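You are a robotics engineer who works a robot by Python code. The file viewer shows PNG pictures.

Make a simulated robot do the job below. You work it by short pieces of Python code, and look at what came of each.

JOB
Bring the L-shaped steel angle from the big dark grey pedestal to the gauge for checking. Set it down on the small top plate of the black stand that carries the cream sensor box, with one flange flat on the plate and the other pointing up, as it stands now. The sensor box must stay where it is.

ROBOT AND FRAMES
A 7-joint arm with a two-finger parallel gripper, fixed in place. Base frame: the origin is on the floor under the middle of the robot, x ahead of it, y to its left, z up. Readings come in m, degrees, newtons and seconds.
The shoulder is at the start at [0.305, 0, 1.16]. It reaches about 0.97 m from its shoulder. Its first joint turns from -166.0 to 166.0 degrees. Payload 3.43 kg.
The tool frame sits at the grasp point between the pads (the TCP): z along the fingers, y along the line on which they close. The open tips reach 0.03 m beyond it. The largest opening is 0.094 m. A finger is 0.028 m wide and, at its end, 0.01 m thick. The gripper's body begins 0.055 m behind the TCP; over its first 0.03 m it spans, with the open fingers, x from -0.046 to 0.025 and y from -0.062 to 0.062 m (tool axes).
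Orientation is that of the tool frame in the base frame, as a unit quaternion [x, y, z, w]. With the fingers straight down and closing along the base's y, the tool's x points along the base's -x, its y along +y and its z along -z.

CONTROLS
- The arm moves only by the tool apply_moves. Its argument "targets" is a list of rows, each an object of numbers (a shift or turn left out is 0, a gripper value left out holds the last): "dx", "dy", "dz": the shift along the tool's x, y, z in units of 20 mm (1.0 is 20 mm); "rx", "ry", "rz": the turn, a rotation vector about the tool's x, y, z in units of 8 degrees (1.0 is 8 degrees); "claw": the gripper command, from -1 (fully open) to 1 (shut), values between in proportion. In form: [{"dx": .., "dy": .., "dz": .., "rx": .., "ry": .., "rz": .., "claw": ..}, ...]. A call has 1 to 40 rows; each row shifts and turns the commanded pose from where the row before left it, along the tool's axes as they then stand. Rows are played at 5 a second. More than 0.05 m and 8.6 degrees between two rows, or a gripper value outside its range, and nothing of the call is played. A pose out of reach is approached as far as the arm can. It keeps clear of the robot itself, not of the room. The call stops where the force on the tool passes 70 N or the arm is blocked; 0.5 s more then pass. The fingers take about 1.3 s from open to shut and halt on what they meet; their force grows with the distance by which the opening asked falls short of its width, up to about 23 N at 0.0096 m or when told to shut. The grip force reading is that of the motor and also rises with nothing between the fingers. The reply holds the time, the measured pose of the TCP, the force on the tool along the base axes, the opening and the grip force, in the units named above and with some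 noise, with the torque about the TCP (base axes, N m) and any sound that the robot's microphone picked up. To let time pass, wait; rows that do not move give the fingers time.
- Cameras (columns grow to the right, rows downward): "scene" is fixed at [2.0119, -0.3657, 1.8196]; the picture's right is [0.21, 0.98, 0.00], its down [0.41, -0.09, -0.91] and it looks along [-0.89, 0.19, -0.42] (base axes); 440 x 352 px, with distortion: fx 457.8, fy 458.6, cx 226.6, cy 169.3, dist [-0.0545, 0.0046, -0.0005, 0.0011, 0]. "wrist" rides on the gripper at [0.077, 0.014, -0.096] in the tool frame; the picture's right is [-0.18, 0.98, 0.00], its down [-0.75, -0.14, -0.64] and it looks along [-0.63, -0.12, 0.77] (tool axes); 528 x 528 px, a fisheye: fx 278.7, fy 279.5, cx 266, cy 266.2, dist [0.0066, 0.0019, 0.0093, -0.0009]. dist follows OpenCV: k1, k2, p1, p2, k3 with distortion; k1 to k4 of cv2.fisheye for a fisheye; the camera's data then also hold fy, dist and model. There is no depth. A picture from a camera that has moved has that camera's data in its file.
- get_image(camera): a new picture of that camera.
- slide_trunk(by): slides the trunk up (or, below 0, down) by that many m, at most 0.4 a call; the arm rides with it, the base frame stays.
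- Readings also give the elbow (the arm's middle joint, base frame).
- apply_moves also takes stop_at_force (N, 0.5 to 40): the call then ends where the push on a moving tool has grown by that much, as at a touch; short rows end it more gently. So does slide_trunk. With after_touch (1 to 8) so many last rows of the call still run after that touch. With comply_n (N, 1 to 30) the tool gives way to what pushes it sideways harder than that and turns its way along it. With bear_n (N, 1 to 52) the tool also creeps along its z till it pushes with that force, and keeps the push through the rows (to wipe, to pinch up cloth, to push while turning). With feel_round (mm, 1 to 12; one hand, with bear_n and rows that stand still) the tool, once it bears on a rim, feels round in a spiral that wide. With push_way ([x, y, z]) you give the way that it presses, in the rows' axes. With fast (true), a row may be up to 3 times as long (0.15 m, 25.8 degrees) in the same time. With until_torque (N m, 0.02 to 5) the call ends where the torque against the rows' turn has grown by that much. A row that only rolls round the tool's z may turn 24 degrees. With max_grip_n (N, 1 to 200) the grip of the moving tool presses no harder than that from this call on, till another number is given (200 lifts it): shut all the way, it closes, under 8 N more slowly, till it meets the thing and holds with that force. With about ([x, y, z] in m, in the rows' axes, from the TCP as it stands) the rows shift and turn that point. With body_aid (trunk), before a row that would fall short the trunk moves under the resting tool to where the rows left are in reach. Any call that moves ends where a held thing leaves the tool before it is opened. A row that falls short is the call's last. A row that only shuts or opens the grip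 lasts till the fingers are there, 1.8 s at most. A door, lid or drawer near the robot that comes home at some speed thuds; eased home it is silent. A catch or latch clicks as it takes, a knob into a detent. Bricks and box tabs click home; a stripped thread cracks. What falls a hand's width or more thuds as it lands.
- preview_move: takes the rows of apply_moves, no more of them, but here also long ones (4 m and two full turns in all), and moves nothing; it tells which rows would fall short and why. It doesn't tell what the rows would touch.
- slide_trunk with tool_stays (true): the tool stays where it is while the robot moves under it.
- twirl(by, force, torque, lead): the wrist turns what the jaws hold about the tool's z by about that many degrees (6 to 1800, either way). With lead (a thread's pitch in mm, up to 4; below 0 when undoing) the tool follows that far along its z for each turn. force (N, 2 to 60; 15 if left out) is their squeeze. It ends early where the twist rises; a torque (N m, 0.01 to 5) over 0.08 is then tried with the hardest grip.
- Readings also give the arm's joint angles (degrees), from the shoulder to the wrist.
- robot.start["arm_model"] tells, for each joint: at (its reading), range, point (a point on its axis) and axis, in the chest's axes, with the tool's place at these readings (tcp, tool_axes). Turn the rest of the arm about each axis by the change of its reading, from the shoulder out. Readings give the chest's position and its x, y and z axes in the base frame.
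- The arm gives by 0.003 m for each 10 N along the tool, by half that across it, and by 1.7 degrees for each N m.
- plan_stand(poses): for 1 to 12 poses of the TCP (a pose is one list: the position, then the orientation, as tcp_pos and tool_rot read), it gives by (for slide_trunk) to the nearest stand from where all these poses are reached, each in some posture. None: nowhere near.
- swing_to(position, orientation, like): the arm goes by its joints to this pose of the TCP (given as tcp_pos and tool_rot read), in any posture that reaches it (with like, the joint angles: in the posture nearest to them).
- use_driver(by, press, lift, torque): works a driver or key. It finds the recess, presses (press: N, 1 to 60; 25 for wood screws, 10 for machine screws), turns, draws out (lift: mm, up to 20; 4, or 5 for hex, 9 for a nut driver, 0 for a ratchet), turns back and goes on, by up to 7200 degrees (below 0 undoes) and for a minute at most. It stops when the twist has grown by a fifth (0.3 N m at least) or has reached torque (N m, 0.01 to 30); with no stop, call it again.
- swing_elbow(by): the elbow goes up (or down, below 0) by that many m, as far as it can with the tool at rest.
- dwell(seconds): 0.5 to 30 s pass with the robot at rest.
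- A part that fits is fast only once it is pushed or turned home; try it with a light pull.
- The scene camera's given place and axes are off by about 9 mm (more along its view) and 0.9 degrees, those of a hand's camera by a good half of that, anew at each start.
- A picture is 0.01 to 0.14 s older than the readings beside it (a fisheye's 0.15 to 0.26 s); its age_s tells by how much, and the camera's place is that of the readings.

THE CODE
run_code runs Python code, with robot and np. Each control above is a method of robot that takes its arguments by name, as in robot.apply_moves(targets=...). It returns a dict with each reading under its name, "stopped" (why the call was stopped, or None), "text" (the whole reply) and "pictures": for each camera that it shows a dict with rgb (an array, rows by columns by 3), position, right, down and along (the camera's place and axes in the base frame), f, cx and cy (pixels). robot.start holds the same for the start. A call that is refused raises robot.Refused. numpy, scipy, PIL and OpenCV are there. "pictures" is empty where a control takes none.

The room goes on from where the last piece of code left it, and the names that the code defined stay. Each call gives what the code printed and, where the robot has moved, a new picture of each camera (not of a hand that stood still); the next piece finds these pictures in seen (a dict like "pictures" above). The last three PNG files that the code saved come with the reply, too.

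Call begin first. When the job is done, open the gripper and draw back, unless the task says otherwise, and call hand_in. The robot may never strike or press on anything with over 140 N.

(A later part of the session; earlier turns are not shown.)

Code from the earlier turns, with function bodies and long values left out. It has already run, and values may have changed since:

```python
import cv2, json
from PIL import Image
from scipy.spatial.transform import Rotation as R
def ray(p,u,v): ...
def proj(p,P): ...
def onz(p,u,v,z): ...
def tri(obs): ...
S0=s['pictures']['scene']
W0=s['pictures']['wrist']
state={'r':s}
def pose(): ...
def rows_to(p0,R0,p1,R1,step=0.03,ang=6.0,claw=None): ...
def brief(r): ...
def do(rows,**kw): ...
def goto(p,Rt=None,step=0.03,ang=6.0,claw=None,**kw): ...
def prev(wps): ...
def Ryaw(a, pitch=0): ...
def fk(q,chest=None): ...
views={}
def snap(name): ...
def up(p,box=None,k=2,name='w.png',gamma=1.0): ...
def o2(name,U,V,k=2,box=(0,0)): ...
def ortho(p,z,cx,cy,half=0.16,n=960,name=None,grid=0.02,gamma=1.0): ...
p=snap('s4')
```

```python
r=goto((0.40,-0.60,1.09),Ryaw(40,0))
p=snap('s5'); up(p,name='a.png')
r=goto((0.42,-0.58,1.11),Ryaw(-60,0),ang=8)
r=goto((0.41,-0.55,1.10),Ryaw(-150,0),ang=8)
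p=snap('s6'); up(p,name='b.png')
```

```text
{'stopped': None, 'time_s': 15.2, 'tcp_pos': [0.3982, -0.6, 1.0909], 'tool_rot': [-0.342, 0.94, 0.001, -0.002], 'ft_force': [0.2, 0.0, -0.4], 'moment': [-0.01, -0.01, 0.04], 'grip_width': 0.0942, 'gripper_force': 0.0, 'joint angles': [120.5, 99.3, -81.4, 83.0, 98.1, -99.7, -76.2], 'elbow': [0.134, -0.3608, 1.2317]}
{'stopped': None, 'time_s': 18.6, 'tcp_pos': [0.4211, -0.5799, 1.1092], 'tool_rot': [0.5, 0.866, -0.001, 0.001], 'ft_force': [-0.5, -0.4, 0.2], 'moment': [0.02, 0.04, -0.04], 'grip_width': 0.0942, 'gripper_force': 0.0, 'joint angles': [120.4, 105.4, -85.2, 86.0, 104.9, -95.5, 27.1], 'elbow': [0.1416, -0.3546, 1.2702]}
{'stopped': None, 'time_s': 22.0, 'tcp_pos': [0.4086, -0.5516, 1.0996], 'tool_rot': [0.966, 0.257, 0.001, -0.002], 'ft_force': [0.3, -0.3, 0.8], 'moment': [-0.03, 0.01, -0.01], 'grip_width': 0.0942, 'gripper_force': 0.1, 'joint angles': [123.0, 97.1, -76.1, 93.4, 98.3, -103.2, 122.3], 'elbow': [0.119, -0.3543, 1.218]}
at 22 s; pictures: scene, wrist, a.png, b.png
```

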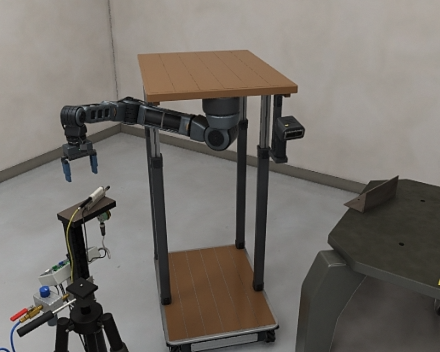

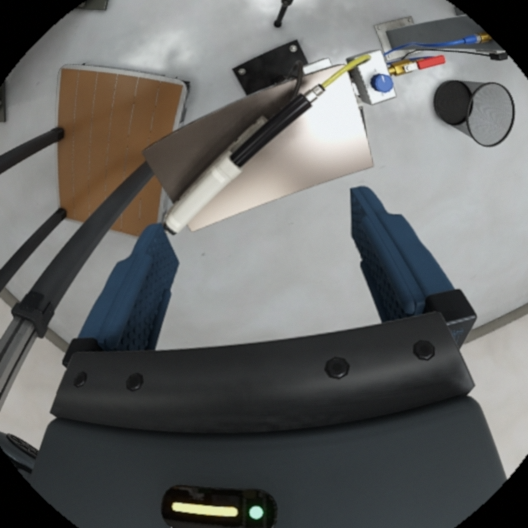

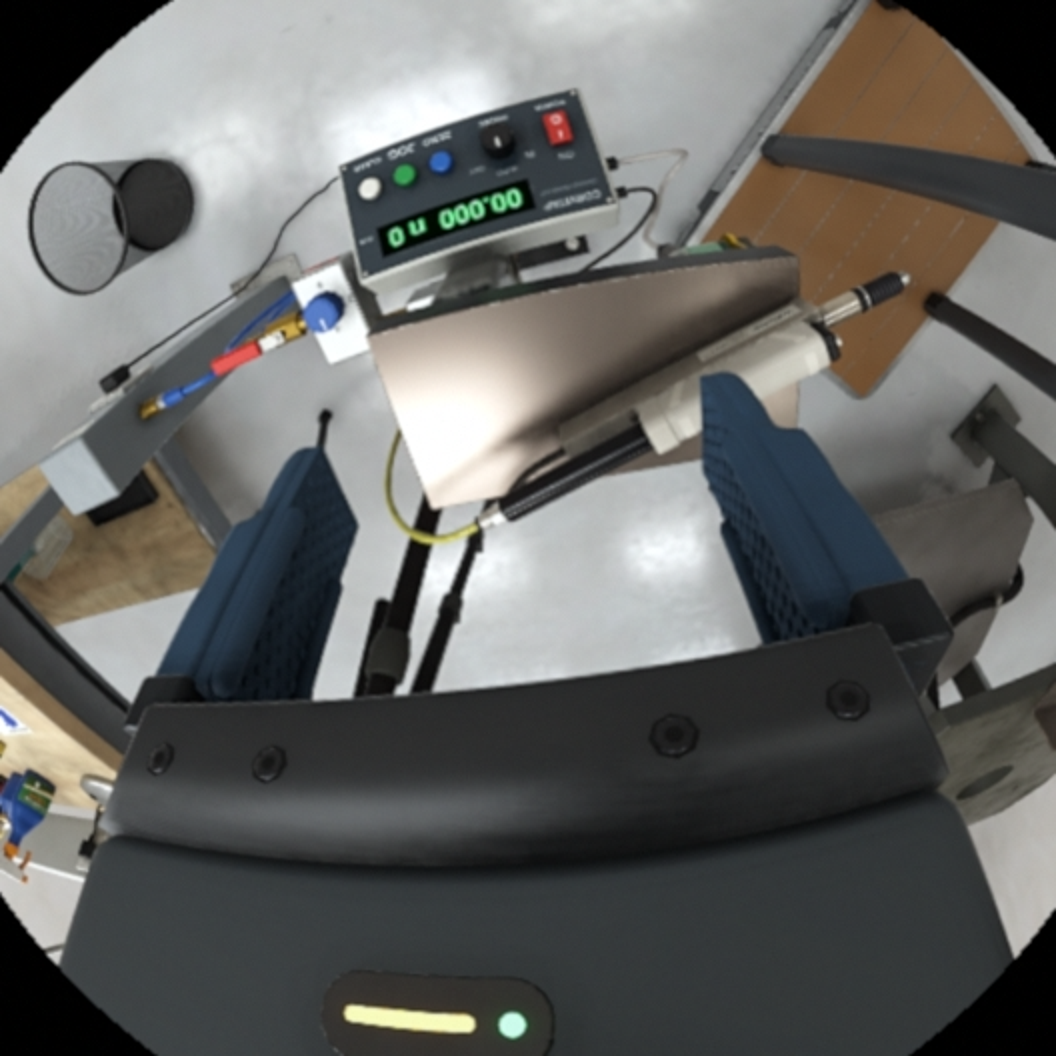

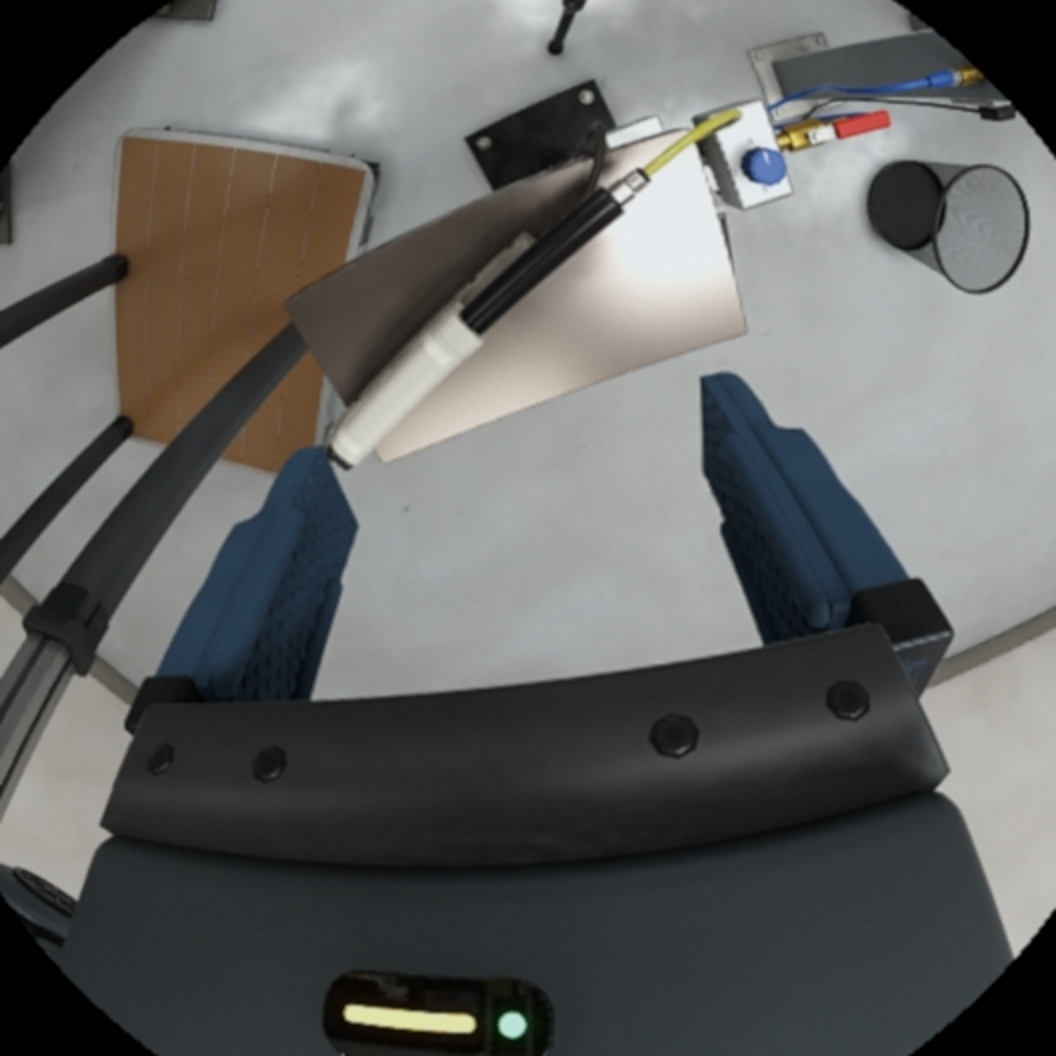

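```python
from scipy.optimize import least_squares
views['w0']=W0
OBS={
'A':{'s2':(371,26),'s3':(470,218),'s4':(762,205),'s6':(285,305)},
'B':{'s2':(243,155),'s3':(289,275),'s4':(570,89),'s5':(798,256),'s6':(384,463)},
'C':{'s1':(341,657),'s2':(464,384),'s3':(390,597),'s4':(386,456),'s5':(369,336),'s6':(747,332)},
'D':{'s4':(556,535),'s5':(434,507),'s6':(692,127)},
'tip':{'s1':(131,510),'s2':(181,90),'s3':(268,175),'s5':(910,279)},
'tail':{'s1':(366,636),'s2':(554,272),'s3':(520,556),'s4':(571,515),'s5':(478,524),'s6':(647,175)},
'b1':{'w0':(246,164),'s1':(457,248),'s2':(525,116),'s3':(562,290),'s6':(484,143)},
'b2':{'w0':(213,244),'s1':(522,316),'s2':(593,193),'s3':(587,387),'s6':(586,97)},
'f1':{'w0':(254,258),'s1':(558,281),'s2':(632,157),'s3':(637,370),'s6':(555,49)},
'f2':{'w0':(381,383),'s1':(749,216),'s2':(826,106),'s3':(829,392)},
'f3':{'w0':(232,414),'s2':(777,292),'s3':(711,542),'s5':(327,414)},
'green':{'s4':(389,338),'s5':(404,175)},
}
def corr(p,c):
    M=np.stack([p['right'],p['down'],p['along']],1)
    M2=M@R.from_rotvec(c[:3]).as_matrix()
    q=dict(p); q['position']=p['position']+M@c[3:6]; q['right'],q['down'],q['along']=M2.T
    return q
def BA(OBS,verbose=True):
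    names=list(OBS); vn=sorted({v for o in OBS.values() for v in o})
    X0=np.concatenate([tri([o2(v,*uv) for v,uv in OBS[n].items()])[0] for n in names])
    def cams(x):
        return {v:corr(corr(views[v],x[:6]),x[6+6*i:12+6*i]) for i,v in enumerate(vn)}
    k0=6+6*len(vn)
    def res(x):
        cs=cams(x); out=[]
        for i,n in enumerate(names):
            for v,uv in OBS[n].items():
                out+=list((proj(cs[v],x[k0+3*i:k0+3*i+3])[0]-((np.array(uv)+.5)/2-.5))/0.6)
        out+=list(x[:3]/0.009)+list(x[3:6]/0.004)
        for i in range(len(vn)): out+=list(x[6+6*i:9+6*i]/0.002)+list(x[9+6*i:12+6*i]/0.0007)
        return np.array(out)
    sol=least_squares(res,np.concatenate([np.zeros(k0),X0]),loss='soft_l1',x_scale=0.01)
    x=sol.x; cs=cams(x); P={n:x[k0+3*i:k0+3*i+3] for i,n in enumerate(names)}
    if verbose:
        print('mount',np.degrees(x[:3]),x[3:6],'cost',sol.cost)
        for n in names: print(n,P[n],{v:tuple(np.round(proj(cs[v],P[n])[0]-((np.array(uv)+.5)/2-.5),1).tolist()) for v,uv in OBS[n].items()})
    return x[:6],cs,P
mount,cams,P=BA(OBS)
for a,b in ['AB','BC','CD','DA']: print(a,b,np.linalg.norm(P[a]-P[b]),np.degrees(np.arctan2(*(P[b]-P[a])[[1,0]])))
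zp=np.mean([P[k][2] for k in 'ABCD'])
ortho(cams['s4'],zp,0.40,-0.55,name='a.png');ortho(cams['s5'],zp,0.40,-0.55,name='b.png');ortho(cams['s3'],zp,0.40,-0.55,name='c.png');
```

```text
mount [0.2363 0.3003 0.6797] [0.003  0.0014 0.0045] cost 15.945399508332208
A [ 0.3818 -0.4427  0.9454] {'s2': (-0.7, -0.1), 's3': (-0.1, -0.0), 's4': (-0.1, 0.2), 's6': (-0.0, -0.5)}
B [ 0.3062 -0.5086  0.9445] {'s2': (-0.1, -0.2), 's3': (-0.1, -0.7), 's4': (0.1, 0.4), 's5': (-0.1, 0.0), 's6': (0.7, 0.2)}
C [ 0.4372 -0.6574  0.9445] {'s1': (-0.3, 0.1), 's2': (0.1, 0.3), 's3': (0.5, -0.3), 's4': (-0.0, -0.4), 's5': (-0.3, 0.2), 's6': (-0.1, 0.1)}
D [ 0.5138 -0.5918  0.9425] {'s4': (0.2, 0.4), 's5': (-0.6, -0.1), 's6': (-0.6, 0.2)}
tip [ 0.2791 -0.4642  0.9617] {'s1': (0.1, 0.3), 's2': (0.4, -1.2), 's3': (-0.4, 0.1), 's5': (0.0, -0.2)}
tail [ 0.4851 -0.5749  0.9796] {'s1': (0.6, -0.3), 's2': (0.0, 0.6), 's3': (-0.3, 0.1), 's4': (0.2, -0.3), 's5': (0.5, 0.2), 's6': (0.2, -0.0)}
b1 [ 0.4588 -0.4512  0.0166] {'w0': (0.0, -0.4), 's1': (-0.1, 0.1), 's2': (0.0, 0.1), 's3': (0.2, 0.2), 's6': (-0.0, -0.0)}
b2 [ 0.6122 -0.6066  0.0188] {'w0': (0.0, -0.3), 's1': (-0.0, 0.1), 's2': (-0.0, -0.2), 's3': (0.3, 0.2), 's6': (0.2, 0.1)}
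f1 [ 0.6878 -0.518   0.0071] {'w0': (-0.1, -0.1), 's1': (-0.1, -0.2), 's2': (-0.1, 0.0), 's3': (0.1, 0.1), 's6': (0.2, -0.2)}
f2 [ 1.1054 -0.3039  0.0112] {'w0': (-0.0, 0.2), 's1': (0.2, 0.1), 's2': (-0.1, -0.4), 's3': (-0.4, 0.1)}
f3 [ 1.0806 -0.7737  0.0066] {'w0': (0.0, 0.5), 's2': (-0.3, 0.1), 's3': (0.0, -0.1), 's5': (0.2, -0.0)}
green [ 0.398  -0.7132  0.6848] {'s4': (-0.0, 0.3), 's5': (0.2, -0.2)}
A B 0.10029494456270682 -138.8971678569745
B C 0.19818833279444065 -48.62083760872305
C D 0.10077307225578876 40.55723278734194
D A 0.19917127132535825 131.50932802980967
at 22 s; pictures: a.png, b.png, c.png
```

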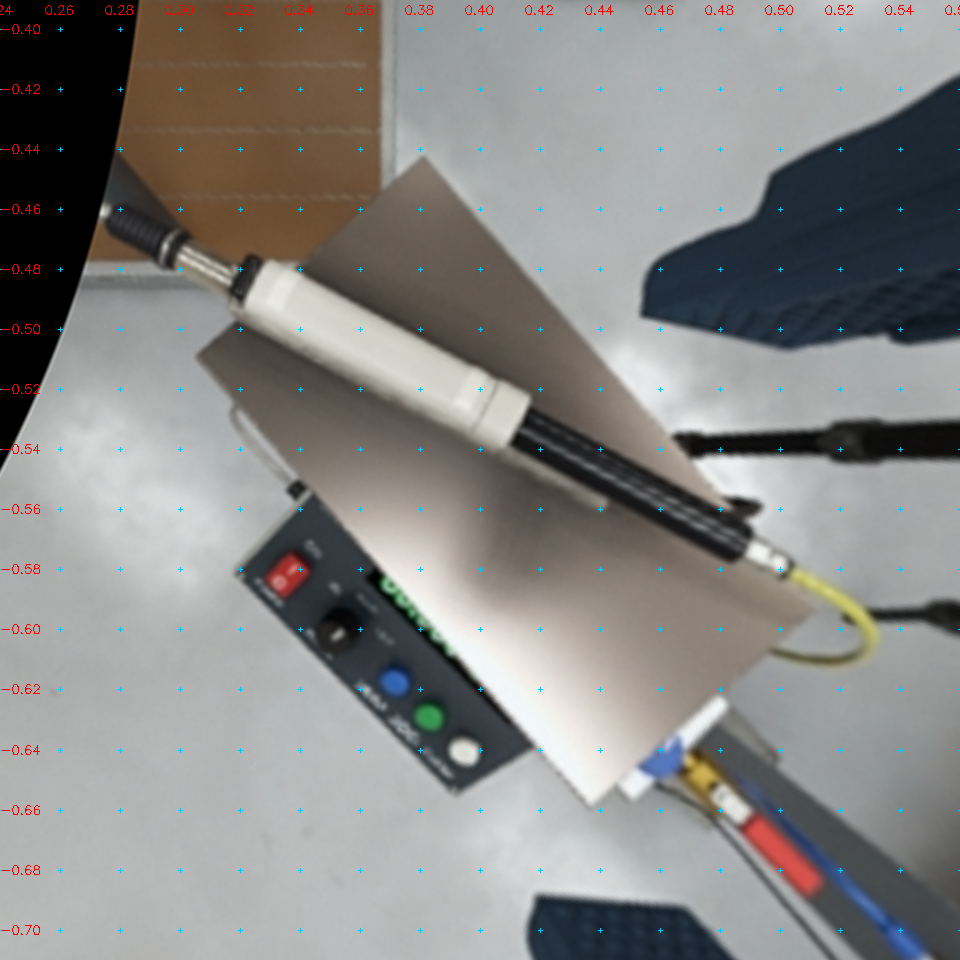

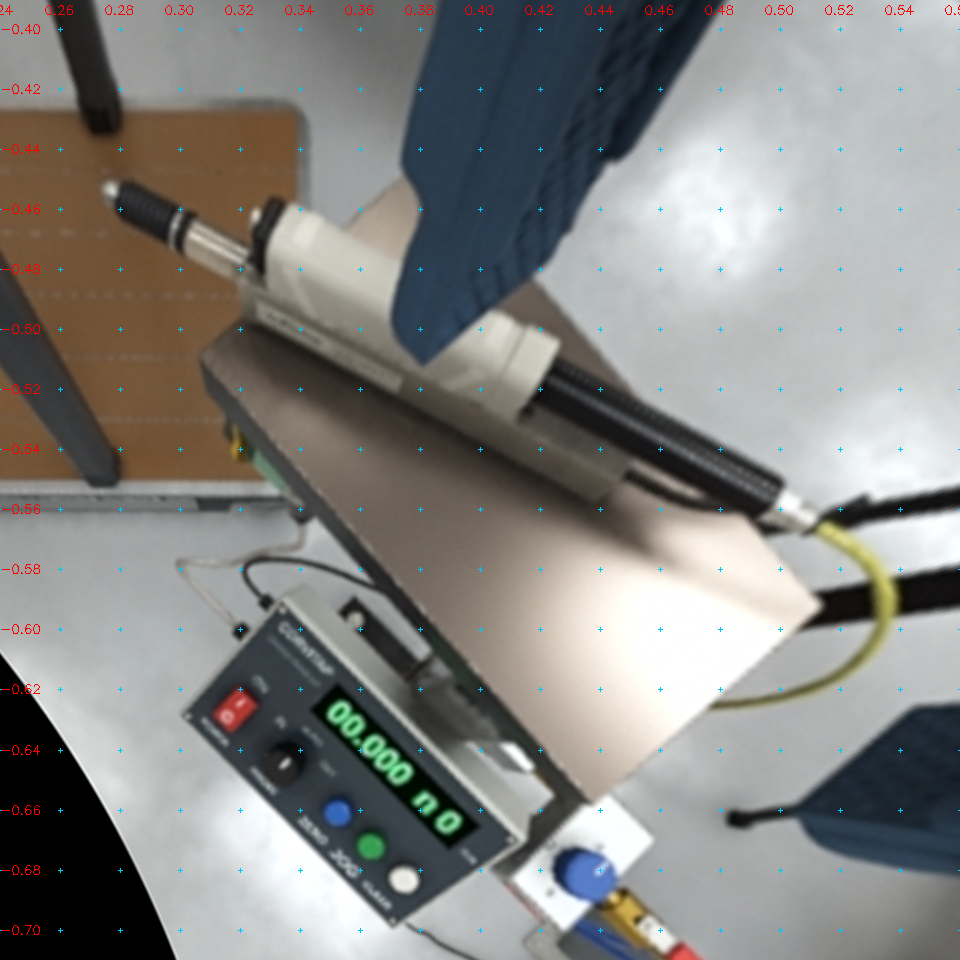

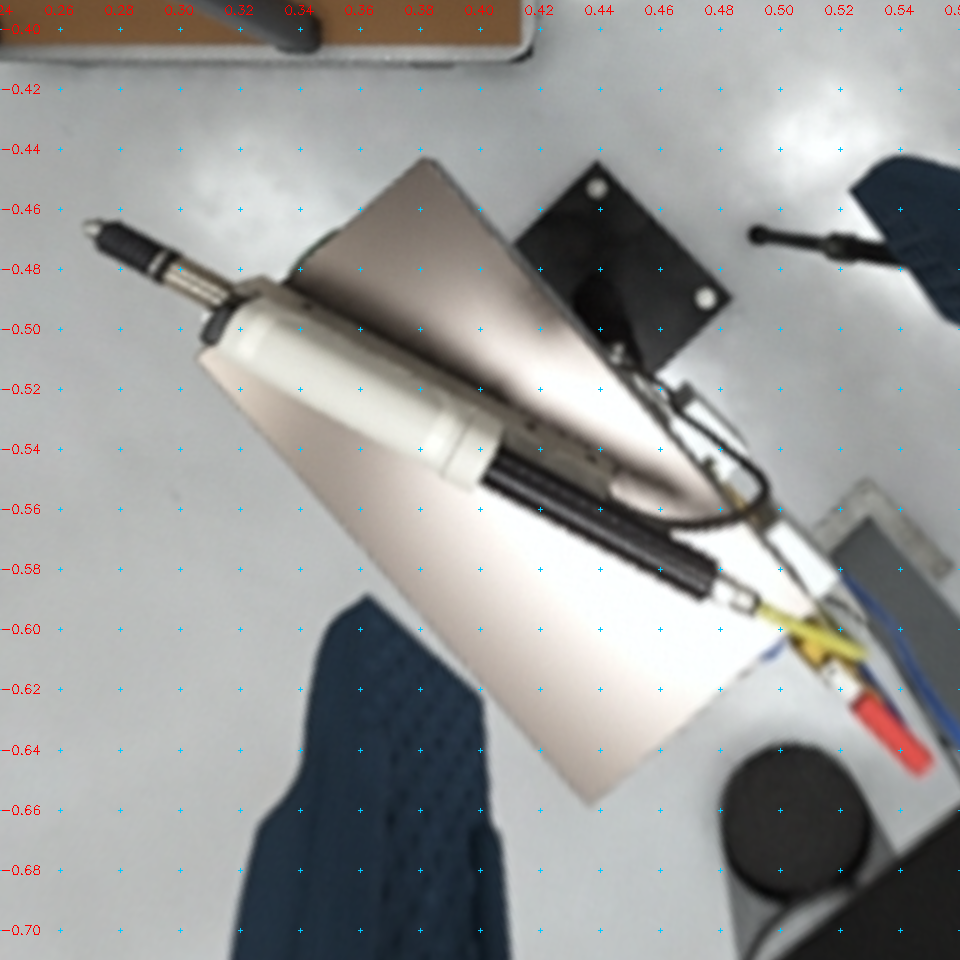

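```python
wps=[((0.47,-0.52,1.15),Ryaw(-90)),((0.62,-0.28,1.15),Ryaw(-50)),((0.68,0.0,1.15),Ryaw(0)),((0.62,0.3,1.13),Ryaw(50)),((0.48,0.58,1.08),Ryaw(100))]
prev(wps)
for w in wps[:4]:
    r=goto(*w,step=0.035,ang=8)
    if r['stopped']: break
p=snap('a1'); up(p)
```

```text
would fall short: row 18 (row 18: the arm would meet the robot's body; short by 0.057 m and 9.0 degrees; another posture of the arm reaches the last pose; with body_aid the robot looks for a place from which the rows are in reach)
{'stopped': None, 'time_s': 24.5, 'tcp_pos': [0.471, -0.52, 1.15], 'tool_rot': [0.706, 0.708, 0.0, 0.001], 'ft_force': [-0.1, 0.2, 0.1], 'moment': [0.0, -0.01, -0.01], 'grip_width': 0.0942, 'gripper_force': 0.0, 'joint angles': [117.4, 103.2, -74.6, 93.6, 104.4, -104.0, 69.6], 'elbow': [0.158, -0.3636, 1.2628]}
{'stopped': None, 'time_s': 27.4, 'tcp_pos': [0.6208, -0.2807, 1.1503], 'tool_rot': [0.423, 0.906, -0.003, 0.0], 'ft_force': [0.2, -0.3, 0.6], 'moment': [0.0, -0.02, -0.03], 'grip_width': 0.0942, 'gripper_force': 0.0, 'joint angles': [98.7, 106.9, -70.8, 117.2, 113.8, -98.8, 73.2], 'elbow': [0.2819, -0.3832, 1.2917]}
{'stopped': None, 'time_s': 29.6, 'tcp_pos': [0.6796, 0.0027, 1.1502], 'tool_rot': [-0.001, 1.0, 0.003, -0.001], 'ft_force': [0.8, 0.2, 0.3], 'moment': [-0.03, -0.01, 0.0], 'grip_width': 0.0942, 'gripper_force': 0.1, 'joint angles': [61.2, 107.9, -67.7, 124.9, 117.6, -96.7, 68.8], 'elbow': [0.5176, -0.3144, 1.2962]}
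{'stopped': None, 'time_s': 31.9, 'tcp_pos': [0.6202, 0.2994, 1.1283], 'tool_rot': [-0.419, 0.908, -0.003, 0.003], 'ft_force': [0.3, -0.3, 0.0], 'moment': [-0.04, -0.02, -0.03], 'grip_width': 0.0942, 'gripper_force': 0.0, 'joint angles': [13.7, 110.1, -76.9, 116.6, 113.2, -92.4, 55.9], 'elbow': [0.6772, -0.0523, 1.3071]}
at 32 s; pictures: scene, wrist, w.png
```

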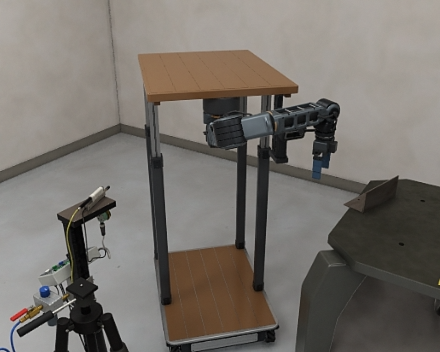

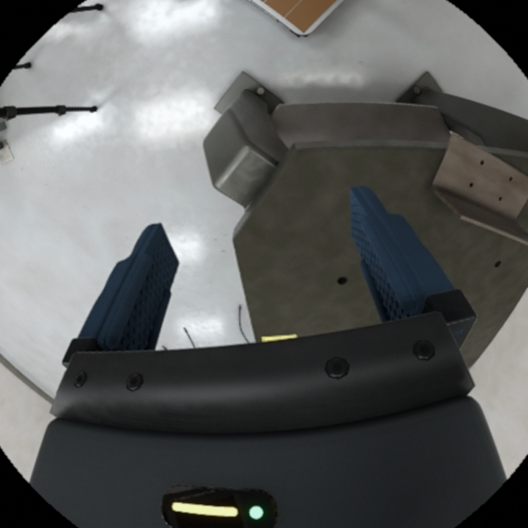

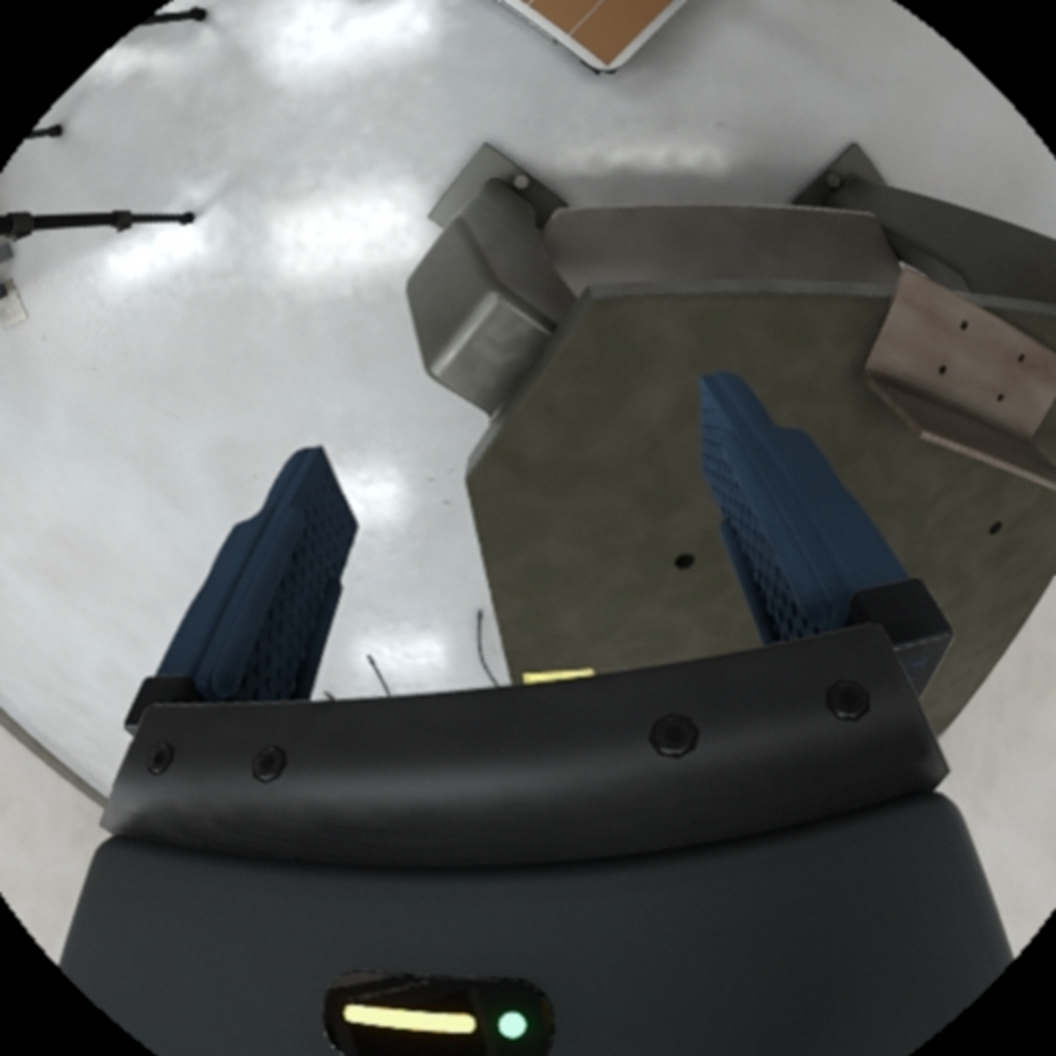

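```python
for w in [((0.50,0.58,1.06),Ryaw(60)),((0.48,0.62,1.05),Ryaw(110)),((0.46,0.64,1.03),Ryaw(20)),((0.44,0.66,0.92),Ryaw(110)),((0.44,0.66,0.92),Ryaw(-70))]:
    print(w[0]); prev([((0.58,0.5,1.08),Ryaw(50)),w])
```

```text
(0.5, 0.58, 1.06)
would fall short: row 5 (row 5: the arm would meet the robot's body; short by 0.048 m and 4.0 degrees; another posture of the arm reaches the last pose; with body_aid the robot looks for a place from which the rows are in reach)
(0.48, 0.62, 1.05)
would fall short: row 5, 7 (row 5: the arm would meet the robot's body; short by 0.019 m and 7.0 degrees; another posture of the arm reaches the last pose; with body_aid the robot looks for a place from which the rows are in reach)
(0.46, 0.64, 1.03)
would fall short: row 4, 5 (row 4: the arm would meet the robot's body; short by 0.031 m and 5.0 degrees; another posture of the arm reaches the last pose; with body_aid the robot looks for a place from which the rows are in reach)
(0.44, 0.66, 0.92)
would fall short: row 7 (row 7: the arm would meet the robot's body; short by 0.062 m and 15.0 degrees; another posture of the arm reaches the last pose; with body_aid the robot looks for a place from which the rows are in reach)
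(0.44, 0.66, 0.92)
would fall short: row 9, 10 (row 9: the arm would meet the robot's body; short by 0.025 m and 12.0 degrees; another posture of the arm reaches the last pose; with body_aid the robot looks for a place from which the rows are in reach)
at 32 s; pictures: scene, wrist
```

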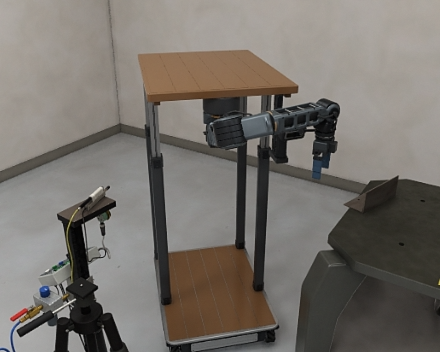

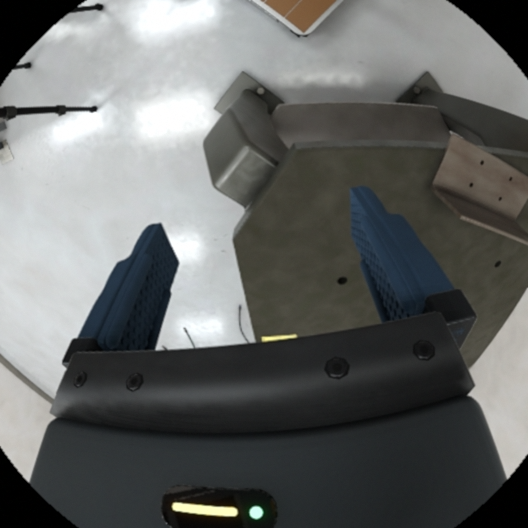

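```python
print([onz(S0,290,127,z).round(3) for z in (1.15,1.2,1.25)],[onz(S0,281,162,z).round(3) for z in (1.05,1.1,1.15)])
r=robot.slide_trunk(by=0.15,tool_stays=True); state['r']=r; print(r['text'])
for w in [((0.50,0.58,1.06),Ryaw(60)),((0.48,0.62,1.05),Ryaw(110)),((0.46,0.64,1.03),Ryaw(20)),((0.44,0.66,0.92),Ryaw(110)),((0.44,0.66,0.92),Ryaw(-70))]:
    print(w[0]); prev([((0.58,0.5,1.08),Ryaw(50)),w])
```

```text
[array([0.253, 0.295, 1.15 ]), array([0.384, 0.246, 1.2  ]), array([0.515, 0.196, 1.25 ])] [array([0.383, 0.216, 1.05 ]), array([0.489, 0.178, 1.1  ]), array([0.595, 0.141, 1.15 ])]
time_s: 35.2
tcp_pos: [0.6199, 0.299, 1.1279]
tool_rot: [-0.42, 0.908, -0.004, 0.002]
ft_force: [-0.3, -0.1, 0.9]
moment: [0.05, 0.0, -0.03]
grip_width: 0.0942
gripper_force: 0.0
joint angles: [12.3, 100.1, -92.8, 122.8, 96.7, -82.6, 60.2]
elbow: [0.7008, -0.0466, 1.3768]
trunk travel left (down, up): [-0.425, 0.065]
chest position: [0.3075, -0.0002, 1.3088]
chest axes: [[1.0, 0.0, -0.0016], [0.0, 1.0, -0.0004], [0.0016, 0.0004, 1.0]]
(0.5, 0.58, 1.06)
every row is in reach
(0.48, 0.62, 1.05)
every row is in reach
(0.46, 0.64, 1.03)
would fall short: row 5 (row 5: the arm would meet the robot's body; short by 0.021 m and 3.0 degrees; another posture of the arm reaches the last pose; with body_aid the robot looks for a place from which the rows are in reach)
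(0.44, 0.66, 0.92)
would fall short: row 6, 7 (row 6: the arm would meet the robot's body; short by 0.008 m and 2.0 degrees; another posture of the arm reaches the last pose; with body_aid the robot looks for a place from which the rows are in reach)
(0.44, 0.66, 0.92)
would fall short: row 9, 10 (row 9: the arm would meet the robot's body; short by 0.033 m and 15.0 degrees; another posture of the arm reaches the last pose; with body_aid the robot looks for a place from which the rows are in reach)
at 35 s; pictures: scene, wrist
```

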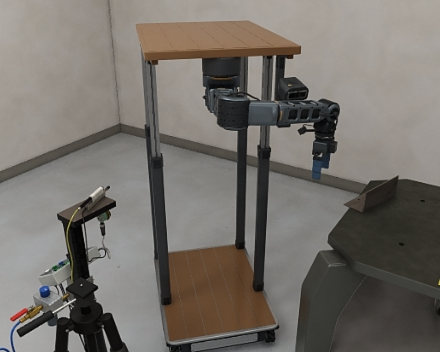

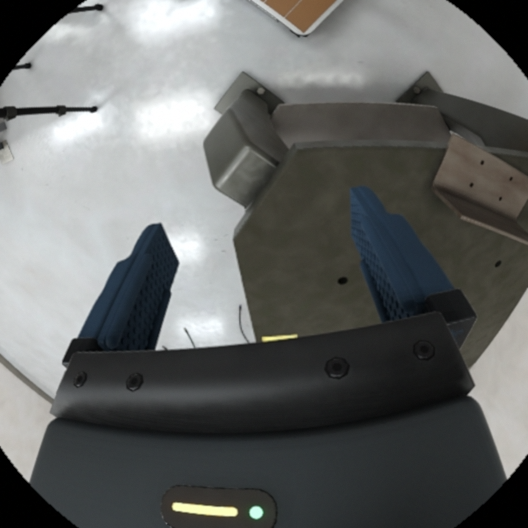

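```python
r=goto((0.58,0.48,1.05),Ryaw(70))
r=robot.swing_elbow(by=-0.2); state['r']=r; print(r['text'])
p=snap('a2'); up(p)
for w in [((0.50,0.58,1.04),Ryaw(60)),((0.48,0.62,1.03),Ryaw(110)),((0.46,0.64,1.03),Ryaw(20)),((0.44,0.66,0.90),Ryaw(110)),((0.44,0.66,0.90),Ryaw(-70))]:
    print(w[0]); prev([w])
```

```text
{'stopped': None, 'time_s': 37.7, 'tcp_pos': [0.5807, 0.4798, 1.0519], 'tool_rot': [-0.575, 0.818, 0.0, 0.0], 'ft_force': [-0.1, 0.4, 0.1], 'moment': [0.0, 0.01, 0.04], 'grip_width': 0.0942, 'gripper_force': 0.1, 'joint angles': [-14.7, 91.7, -98.9, 99.1, 90.2, -80.8, 43.5], 'elbow': [0.688, 0.1404, 1.3161]}
time_s: 39.5
tcp_pos: [0.5807, 0.4798, 1.0515]
tool_rot: [-0.575, 0.818, 0.001, -0.001]
ft_force: [-0.4, -0.1, 0.2]
moment: [0.01, 0.04, 0.0]
grip_width: 0.0942
gripper_force: 0.1
joint angles: [-18.8, 60.3, -66.2, 99.1, 61.4, -115.0, 34.8]
elbow: [0.6317, 0.1487, 1.125]
trunk travel left (down, up): [-0.425, 0.065]
chest position: [0.3081, 0.0011, 1.3099]
chest axes: [[1.0, -0.0001, -0.0015], [0.0001, 1.0, -0.0009], [0.0015, 0.0009, 1.0]]
(0.5, 0.58, 1.04)
every row is in reach
(0.48, 0.62, 1.03)
every row is in reach
(0.46, 0.64, 1.03)
would fall short: row 3 (row 3: the arm would meet the robot's body; short by 0.02 m and 5.0 degrees; another posture of the arm reaches the last pose; with body_aid the robot looks for a place from which the rows are in reach)
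(0.44, 0.66, 0.9)
would fall short: row 3 (row 3: the arm would meet the robot's body; short by 0.093 m and 14.0 degrees; another posture of the arm reaches the last pose; with body_aid the robot looks for a place from which the rows are in reach)
(0.44, 0.66, 0.9)
would fall short: row 8 (row 8: the arm would meet the robot's body; short by 0.012 m and 6.0 degrees; another posture of the arm reaches the last pose; with body_aid the robot looks for a place from which the rows are in reach)
at 40 s; pictures: scene, wrist, w.png
```

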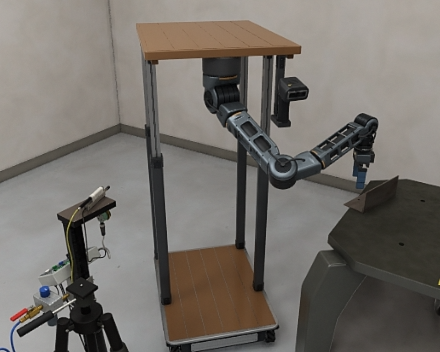

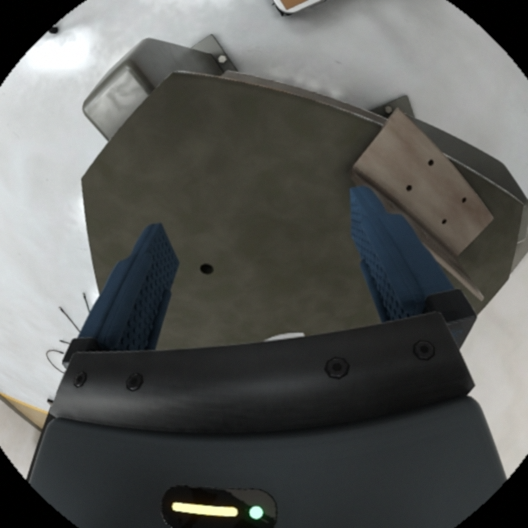

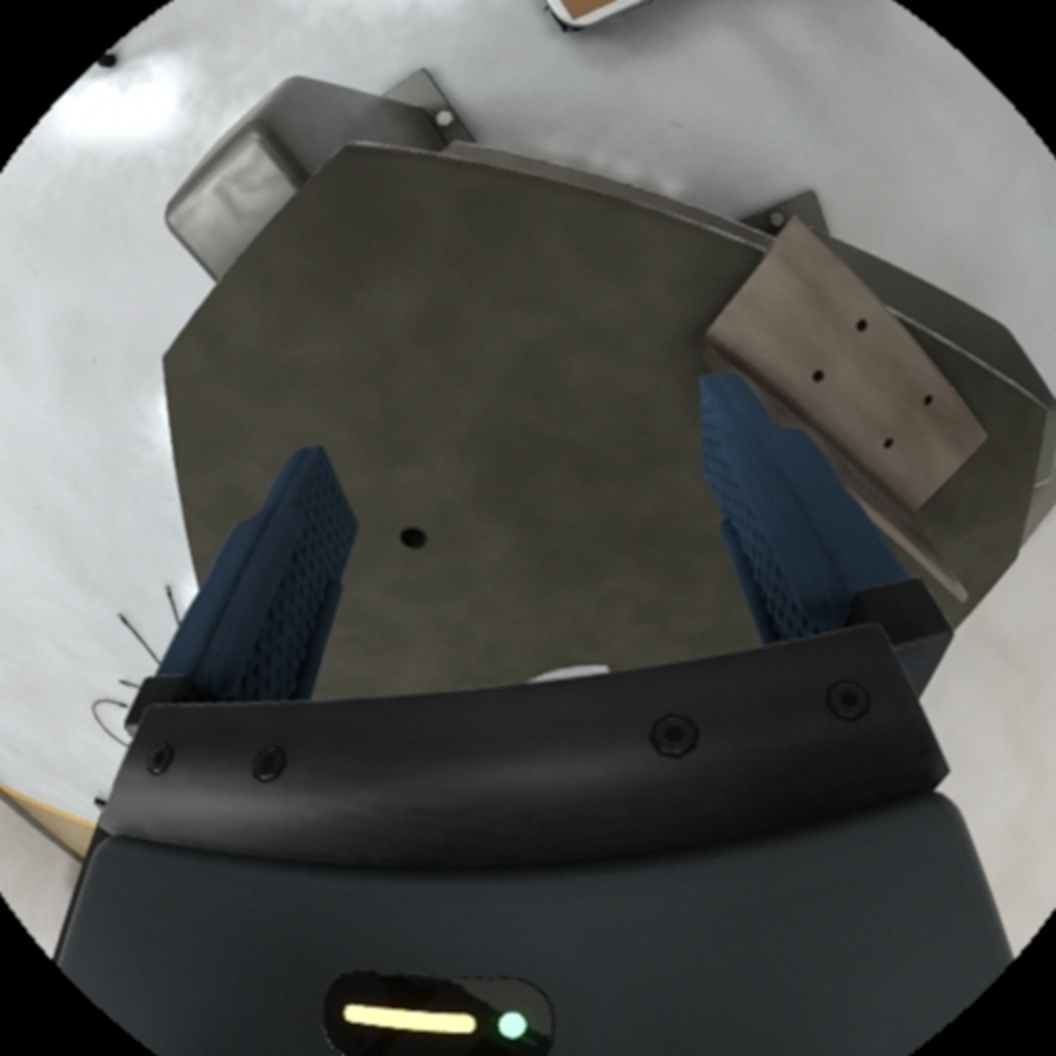

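```python
r=goto((0.48,0.62,1.03),Ryaw(110))
p=snap('a3'); up(p)
```

```text
{'stopped': None, 'time_s': 42.7, 'tcp_pos': [0.4796, 0.6198, 1.0306], 'tool_rot': [0.819, -0.573, -0.002, 0.0], 'ft_force': [-0.1, 0.6, -0.3], 'moment': [-0.02, 0.02, -0.06], 'grip_width': 0.0942, 'gripper_force': 0.0, 'joint angles': [-38.4, 79.4, -86.5, 76.3, 78.9, -90.7, 4.4], 'elbow': [0.593, 0.278, 1.2389]}
at 43 s; pictures: scene, wrist, w.png
```

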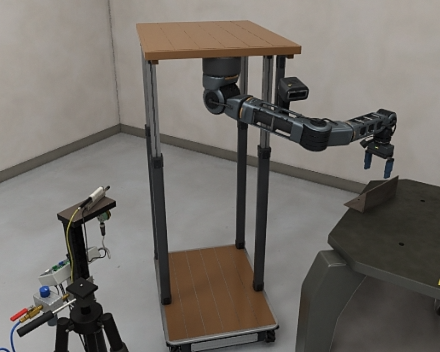

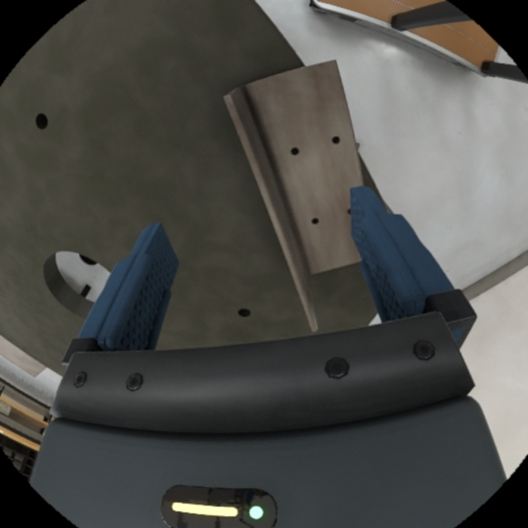

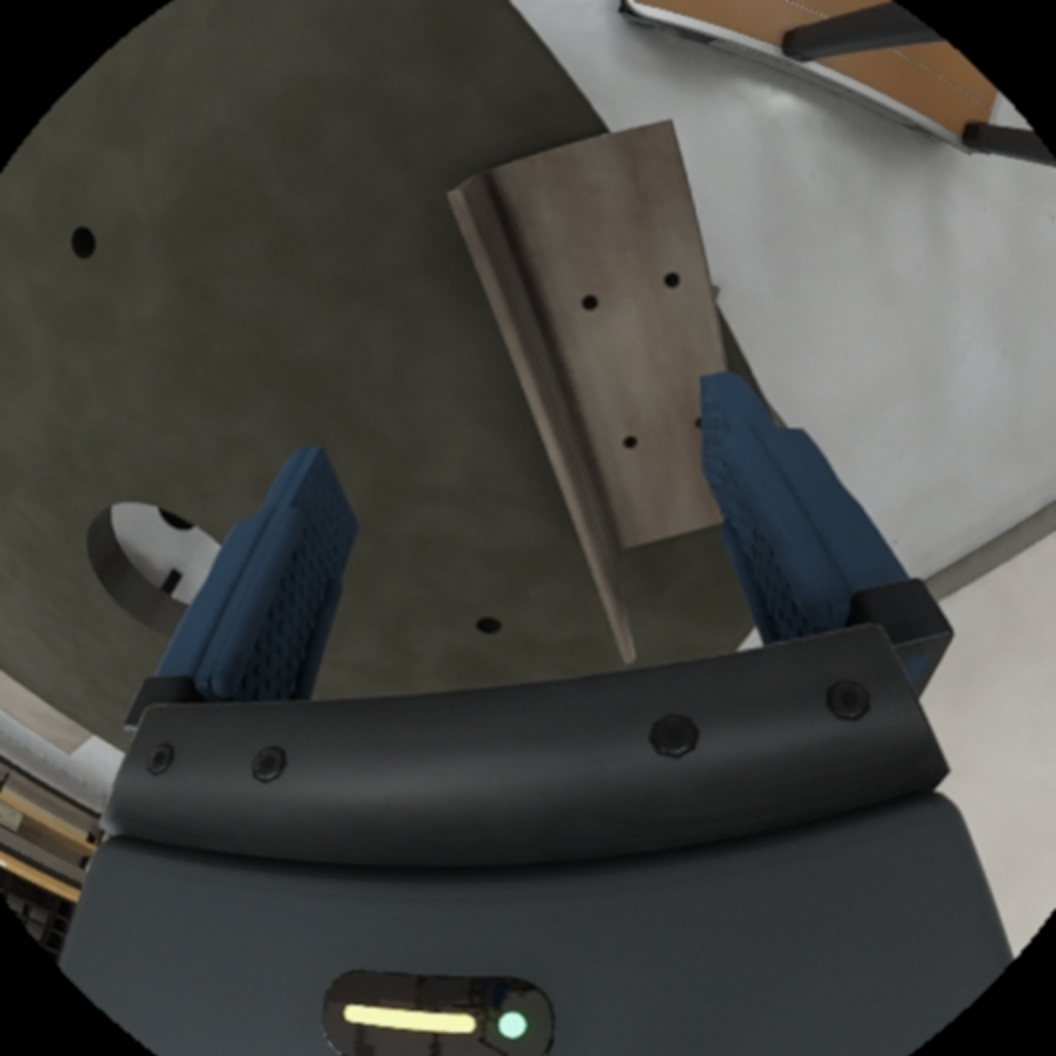

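```python
prev([((0.48,0.66,1.03),Ryaw(180))])
prev([((0.48,0.64,1.03),Ryaw(25))])
r=goto((0.485,0.66,1.03),Ryaw(180),ang=8)
p=snap('a4'); up(p,name='a.png',gamma=0.75)
r=goto((0.49,0.63,1.03),Ryaw(100),ang=8)
r=goto((0.49,0.63,1.03),Ryaw(25),ang=8)
p=snap('a5'); up(p,name='b.png',gamma=0.75)
```

```text
would fall short: row 2, 3, 4 (row 2: the arm would meet the robot's body; short by 0.012 m and 20.0 degrees; another posture of the arm reaches the last pose; with body_aid the robot looks for a place from which the rows are in reach)
would fall short: row 3, 4, 5 (row 3: the arm would meet the robot's body; short by 0.004 m and 16.0 degrees; another posture of the arm reaches the last pose; with body_aid the robot looks for a place from which the rows are in reach)
{'stopped': None, 'time_s': 44.3, 'tcp_pos': [0.4829, 0.6281, 1.0297], 'tool_rot': [0.889, -0.458, -0.001, 0.0], 'ft_force': [0.3, -0.6, -0.3], 'moment': [0.02, 0.0, 0.02], 'grip_width': 0.0942, 'gripper_force': 0.0, 'joint angles': [-39.7, 81.1, -88.2, 73.7, 80.9, -89.2, -12.1], 'elbow': [0.5871, 0.285, 1.2482]}
{'stopped': None, 'time_s': 45.9, 'tcp_pos': [0.4862, 0.6315, 1.0288], 'tool_rot': [0.798, -0.603, 0.003, 0.0], 'ft_force': [-0.4, 0.0, 0.3], 'moment': [0.0, 0.02, -0.04], 'grip_width': 0.0942, 'gripper_force': 0.1, 'joint angles': [-39.8, 83.5, -91.3, 72.9, 83.8, -87.0, 7.2], 'elbow': [0.5879, 0.2853, 1.26]}
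{'stopped': None, 'time_s': 48.5, 'tcp_pos': [0.4909, 0.6291, 1.0311], 'tool_rot': [-0.216, 0.976, -0.001, -0.001], 'ft_force': [0.3, 0.1, -0.6], 'moment': [0.01, 0.02, 0.0], 'grip_width': 0.0942, 'gripper_force': 0.1, 'joint angles': [-39.4, 81.7, -88.7, 72.8, 81.6, -88.8, 87.3], 'elbow': [0.5865, 0.2844, 1.2522]}
at 49 s; pictures: scene, wrist, a.png, b.png
```

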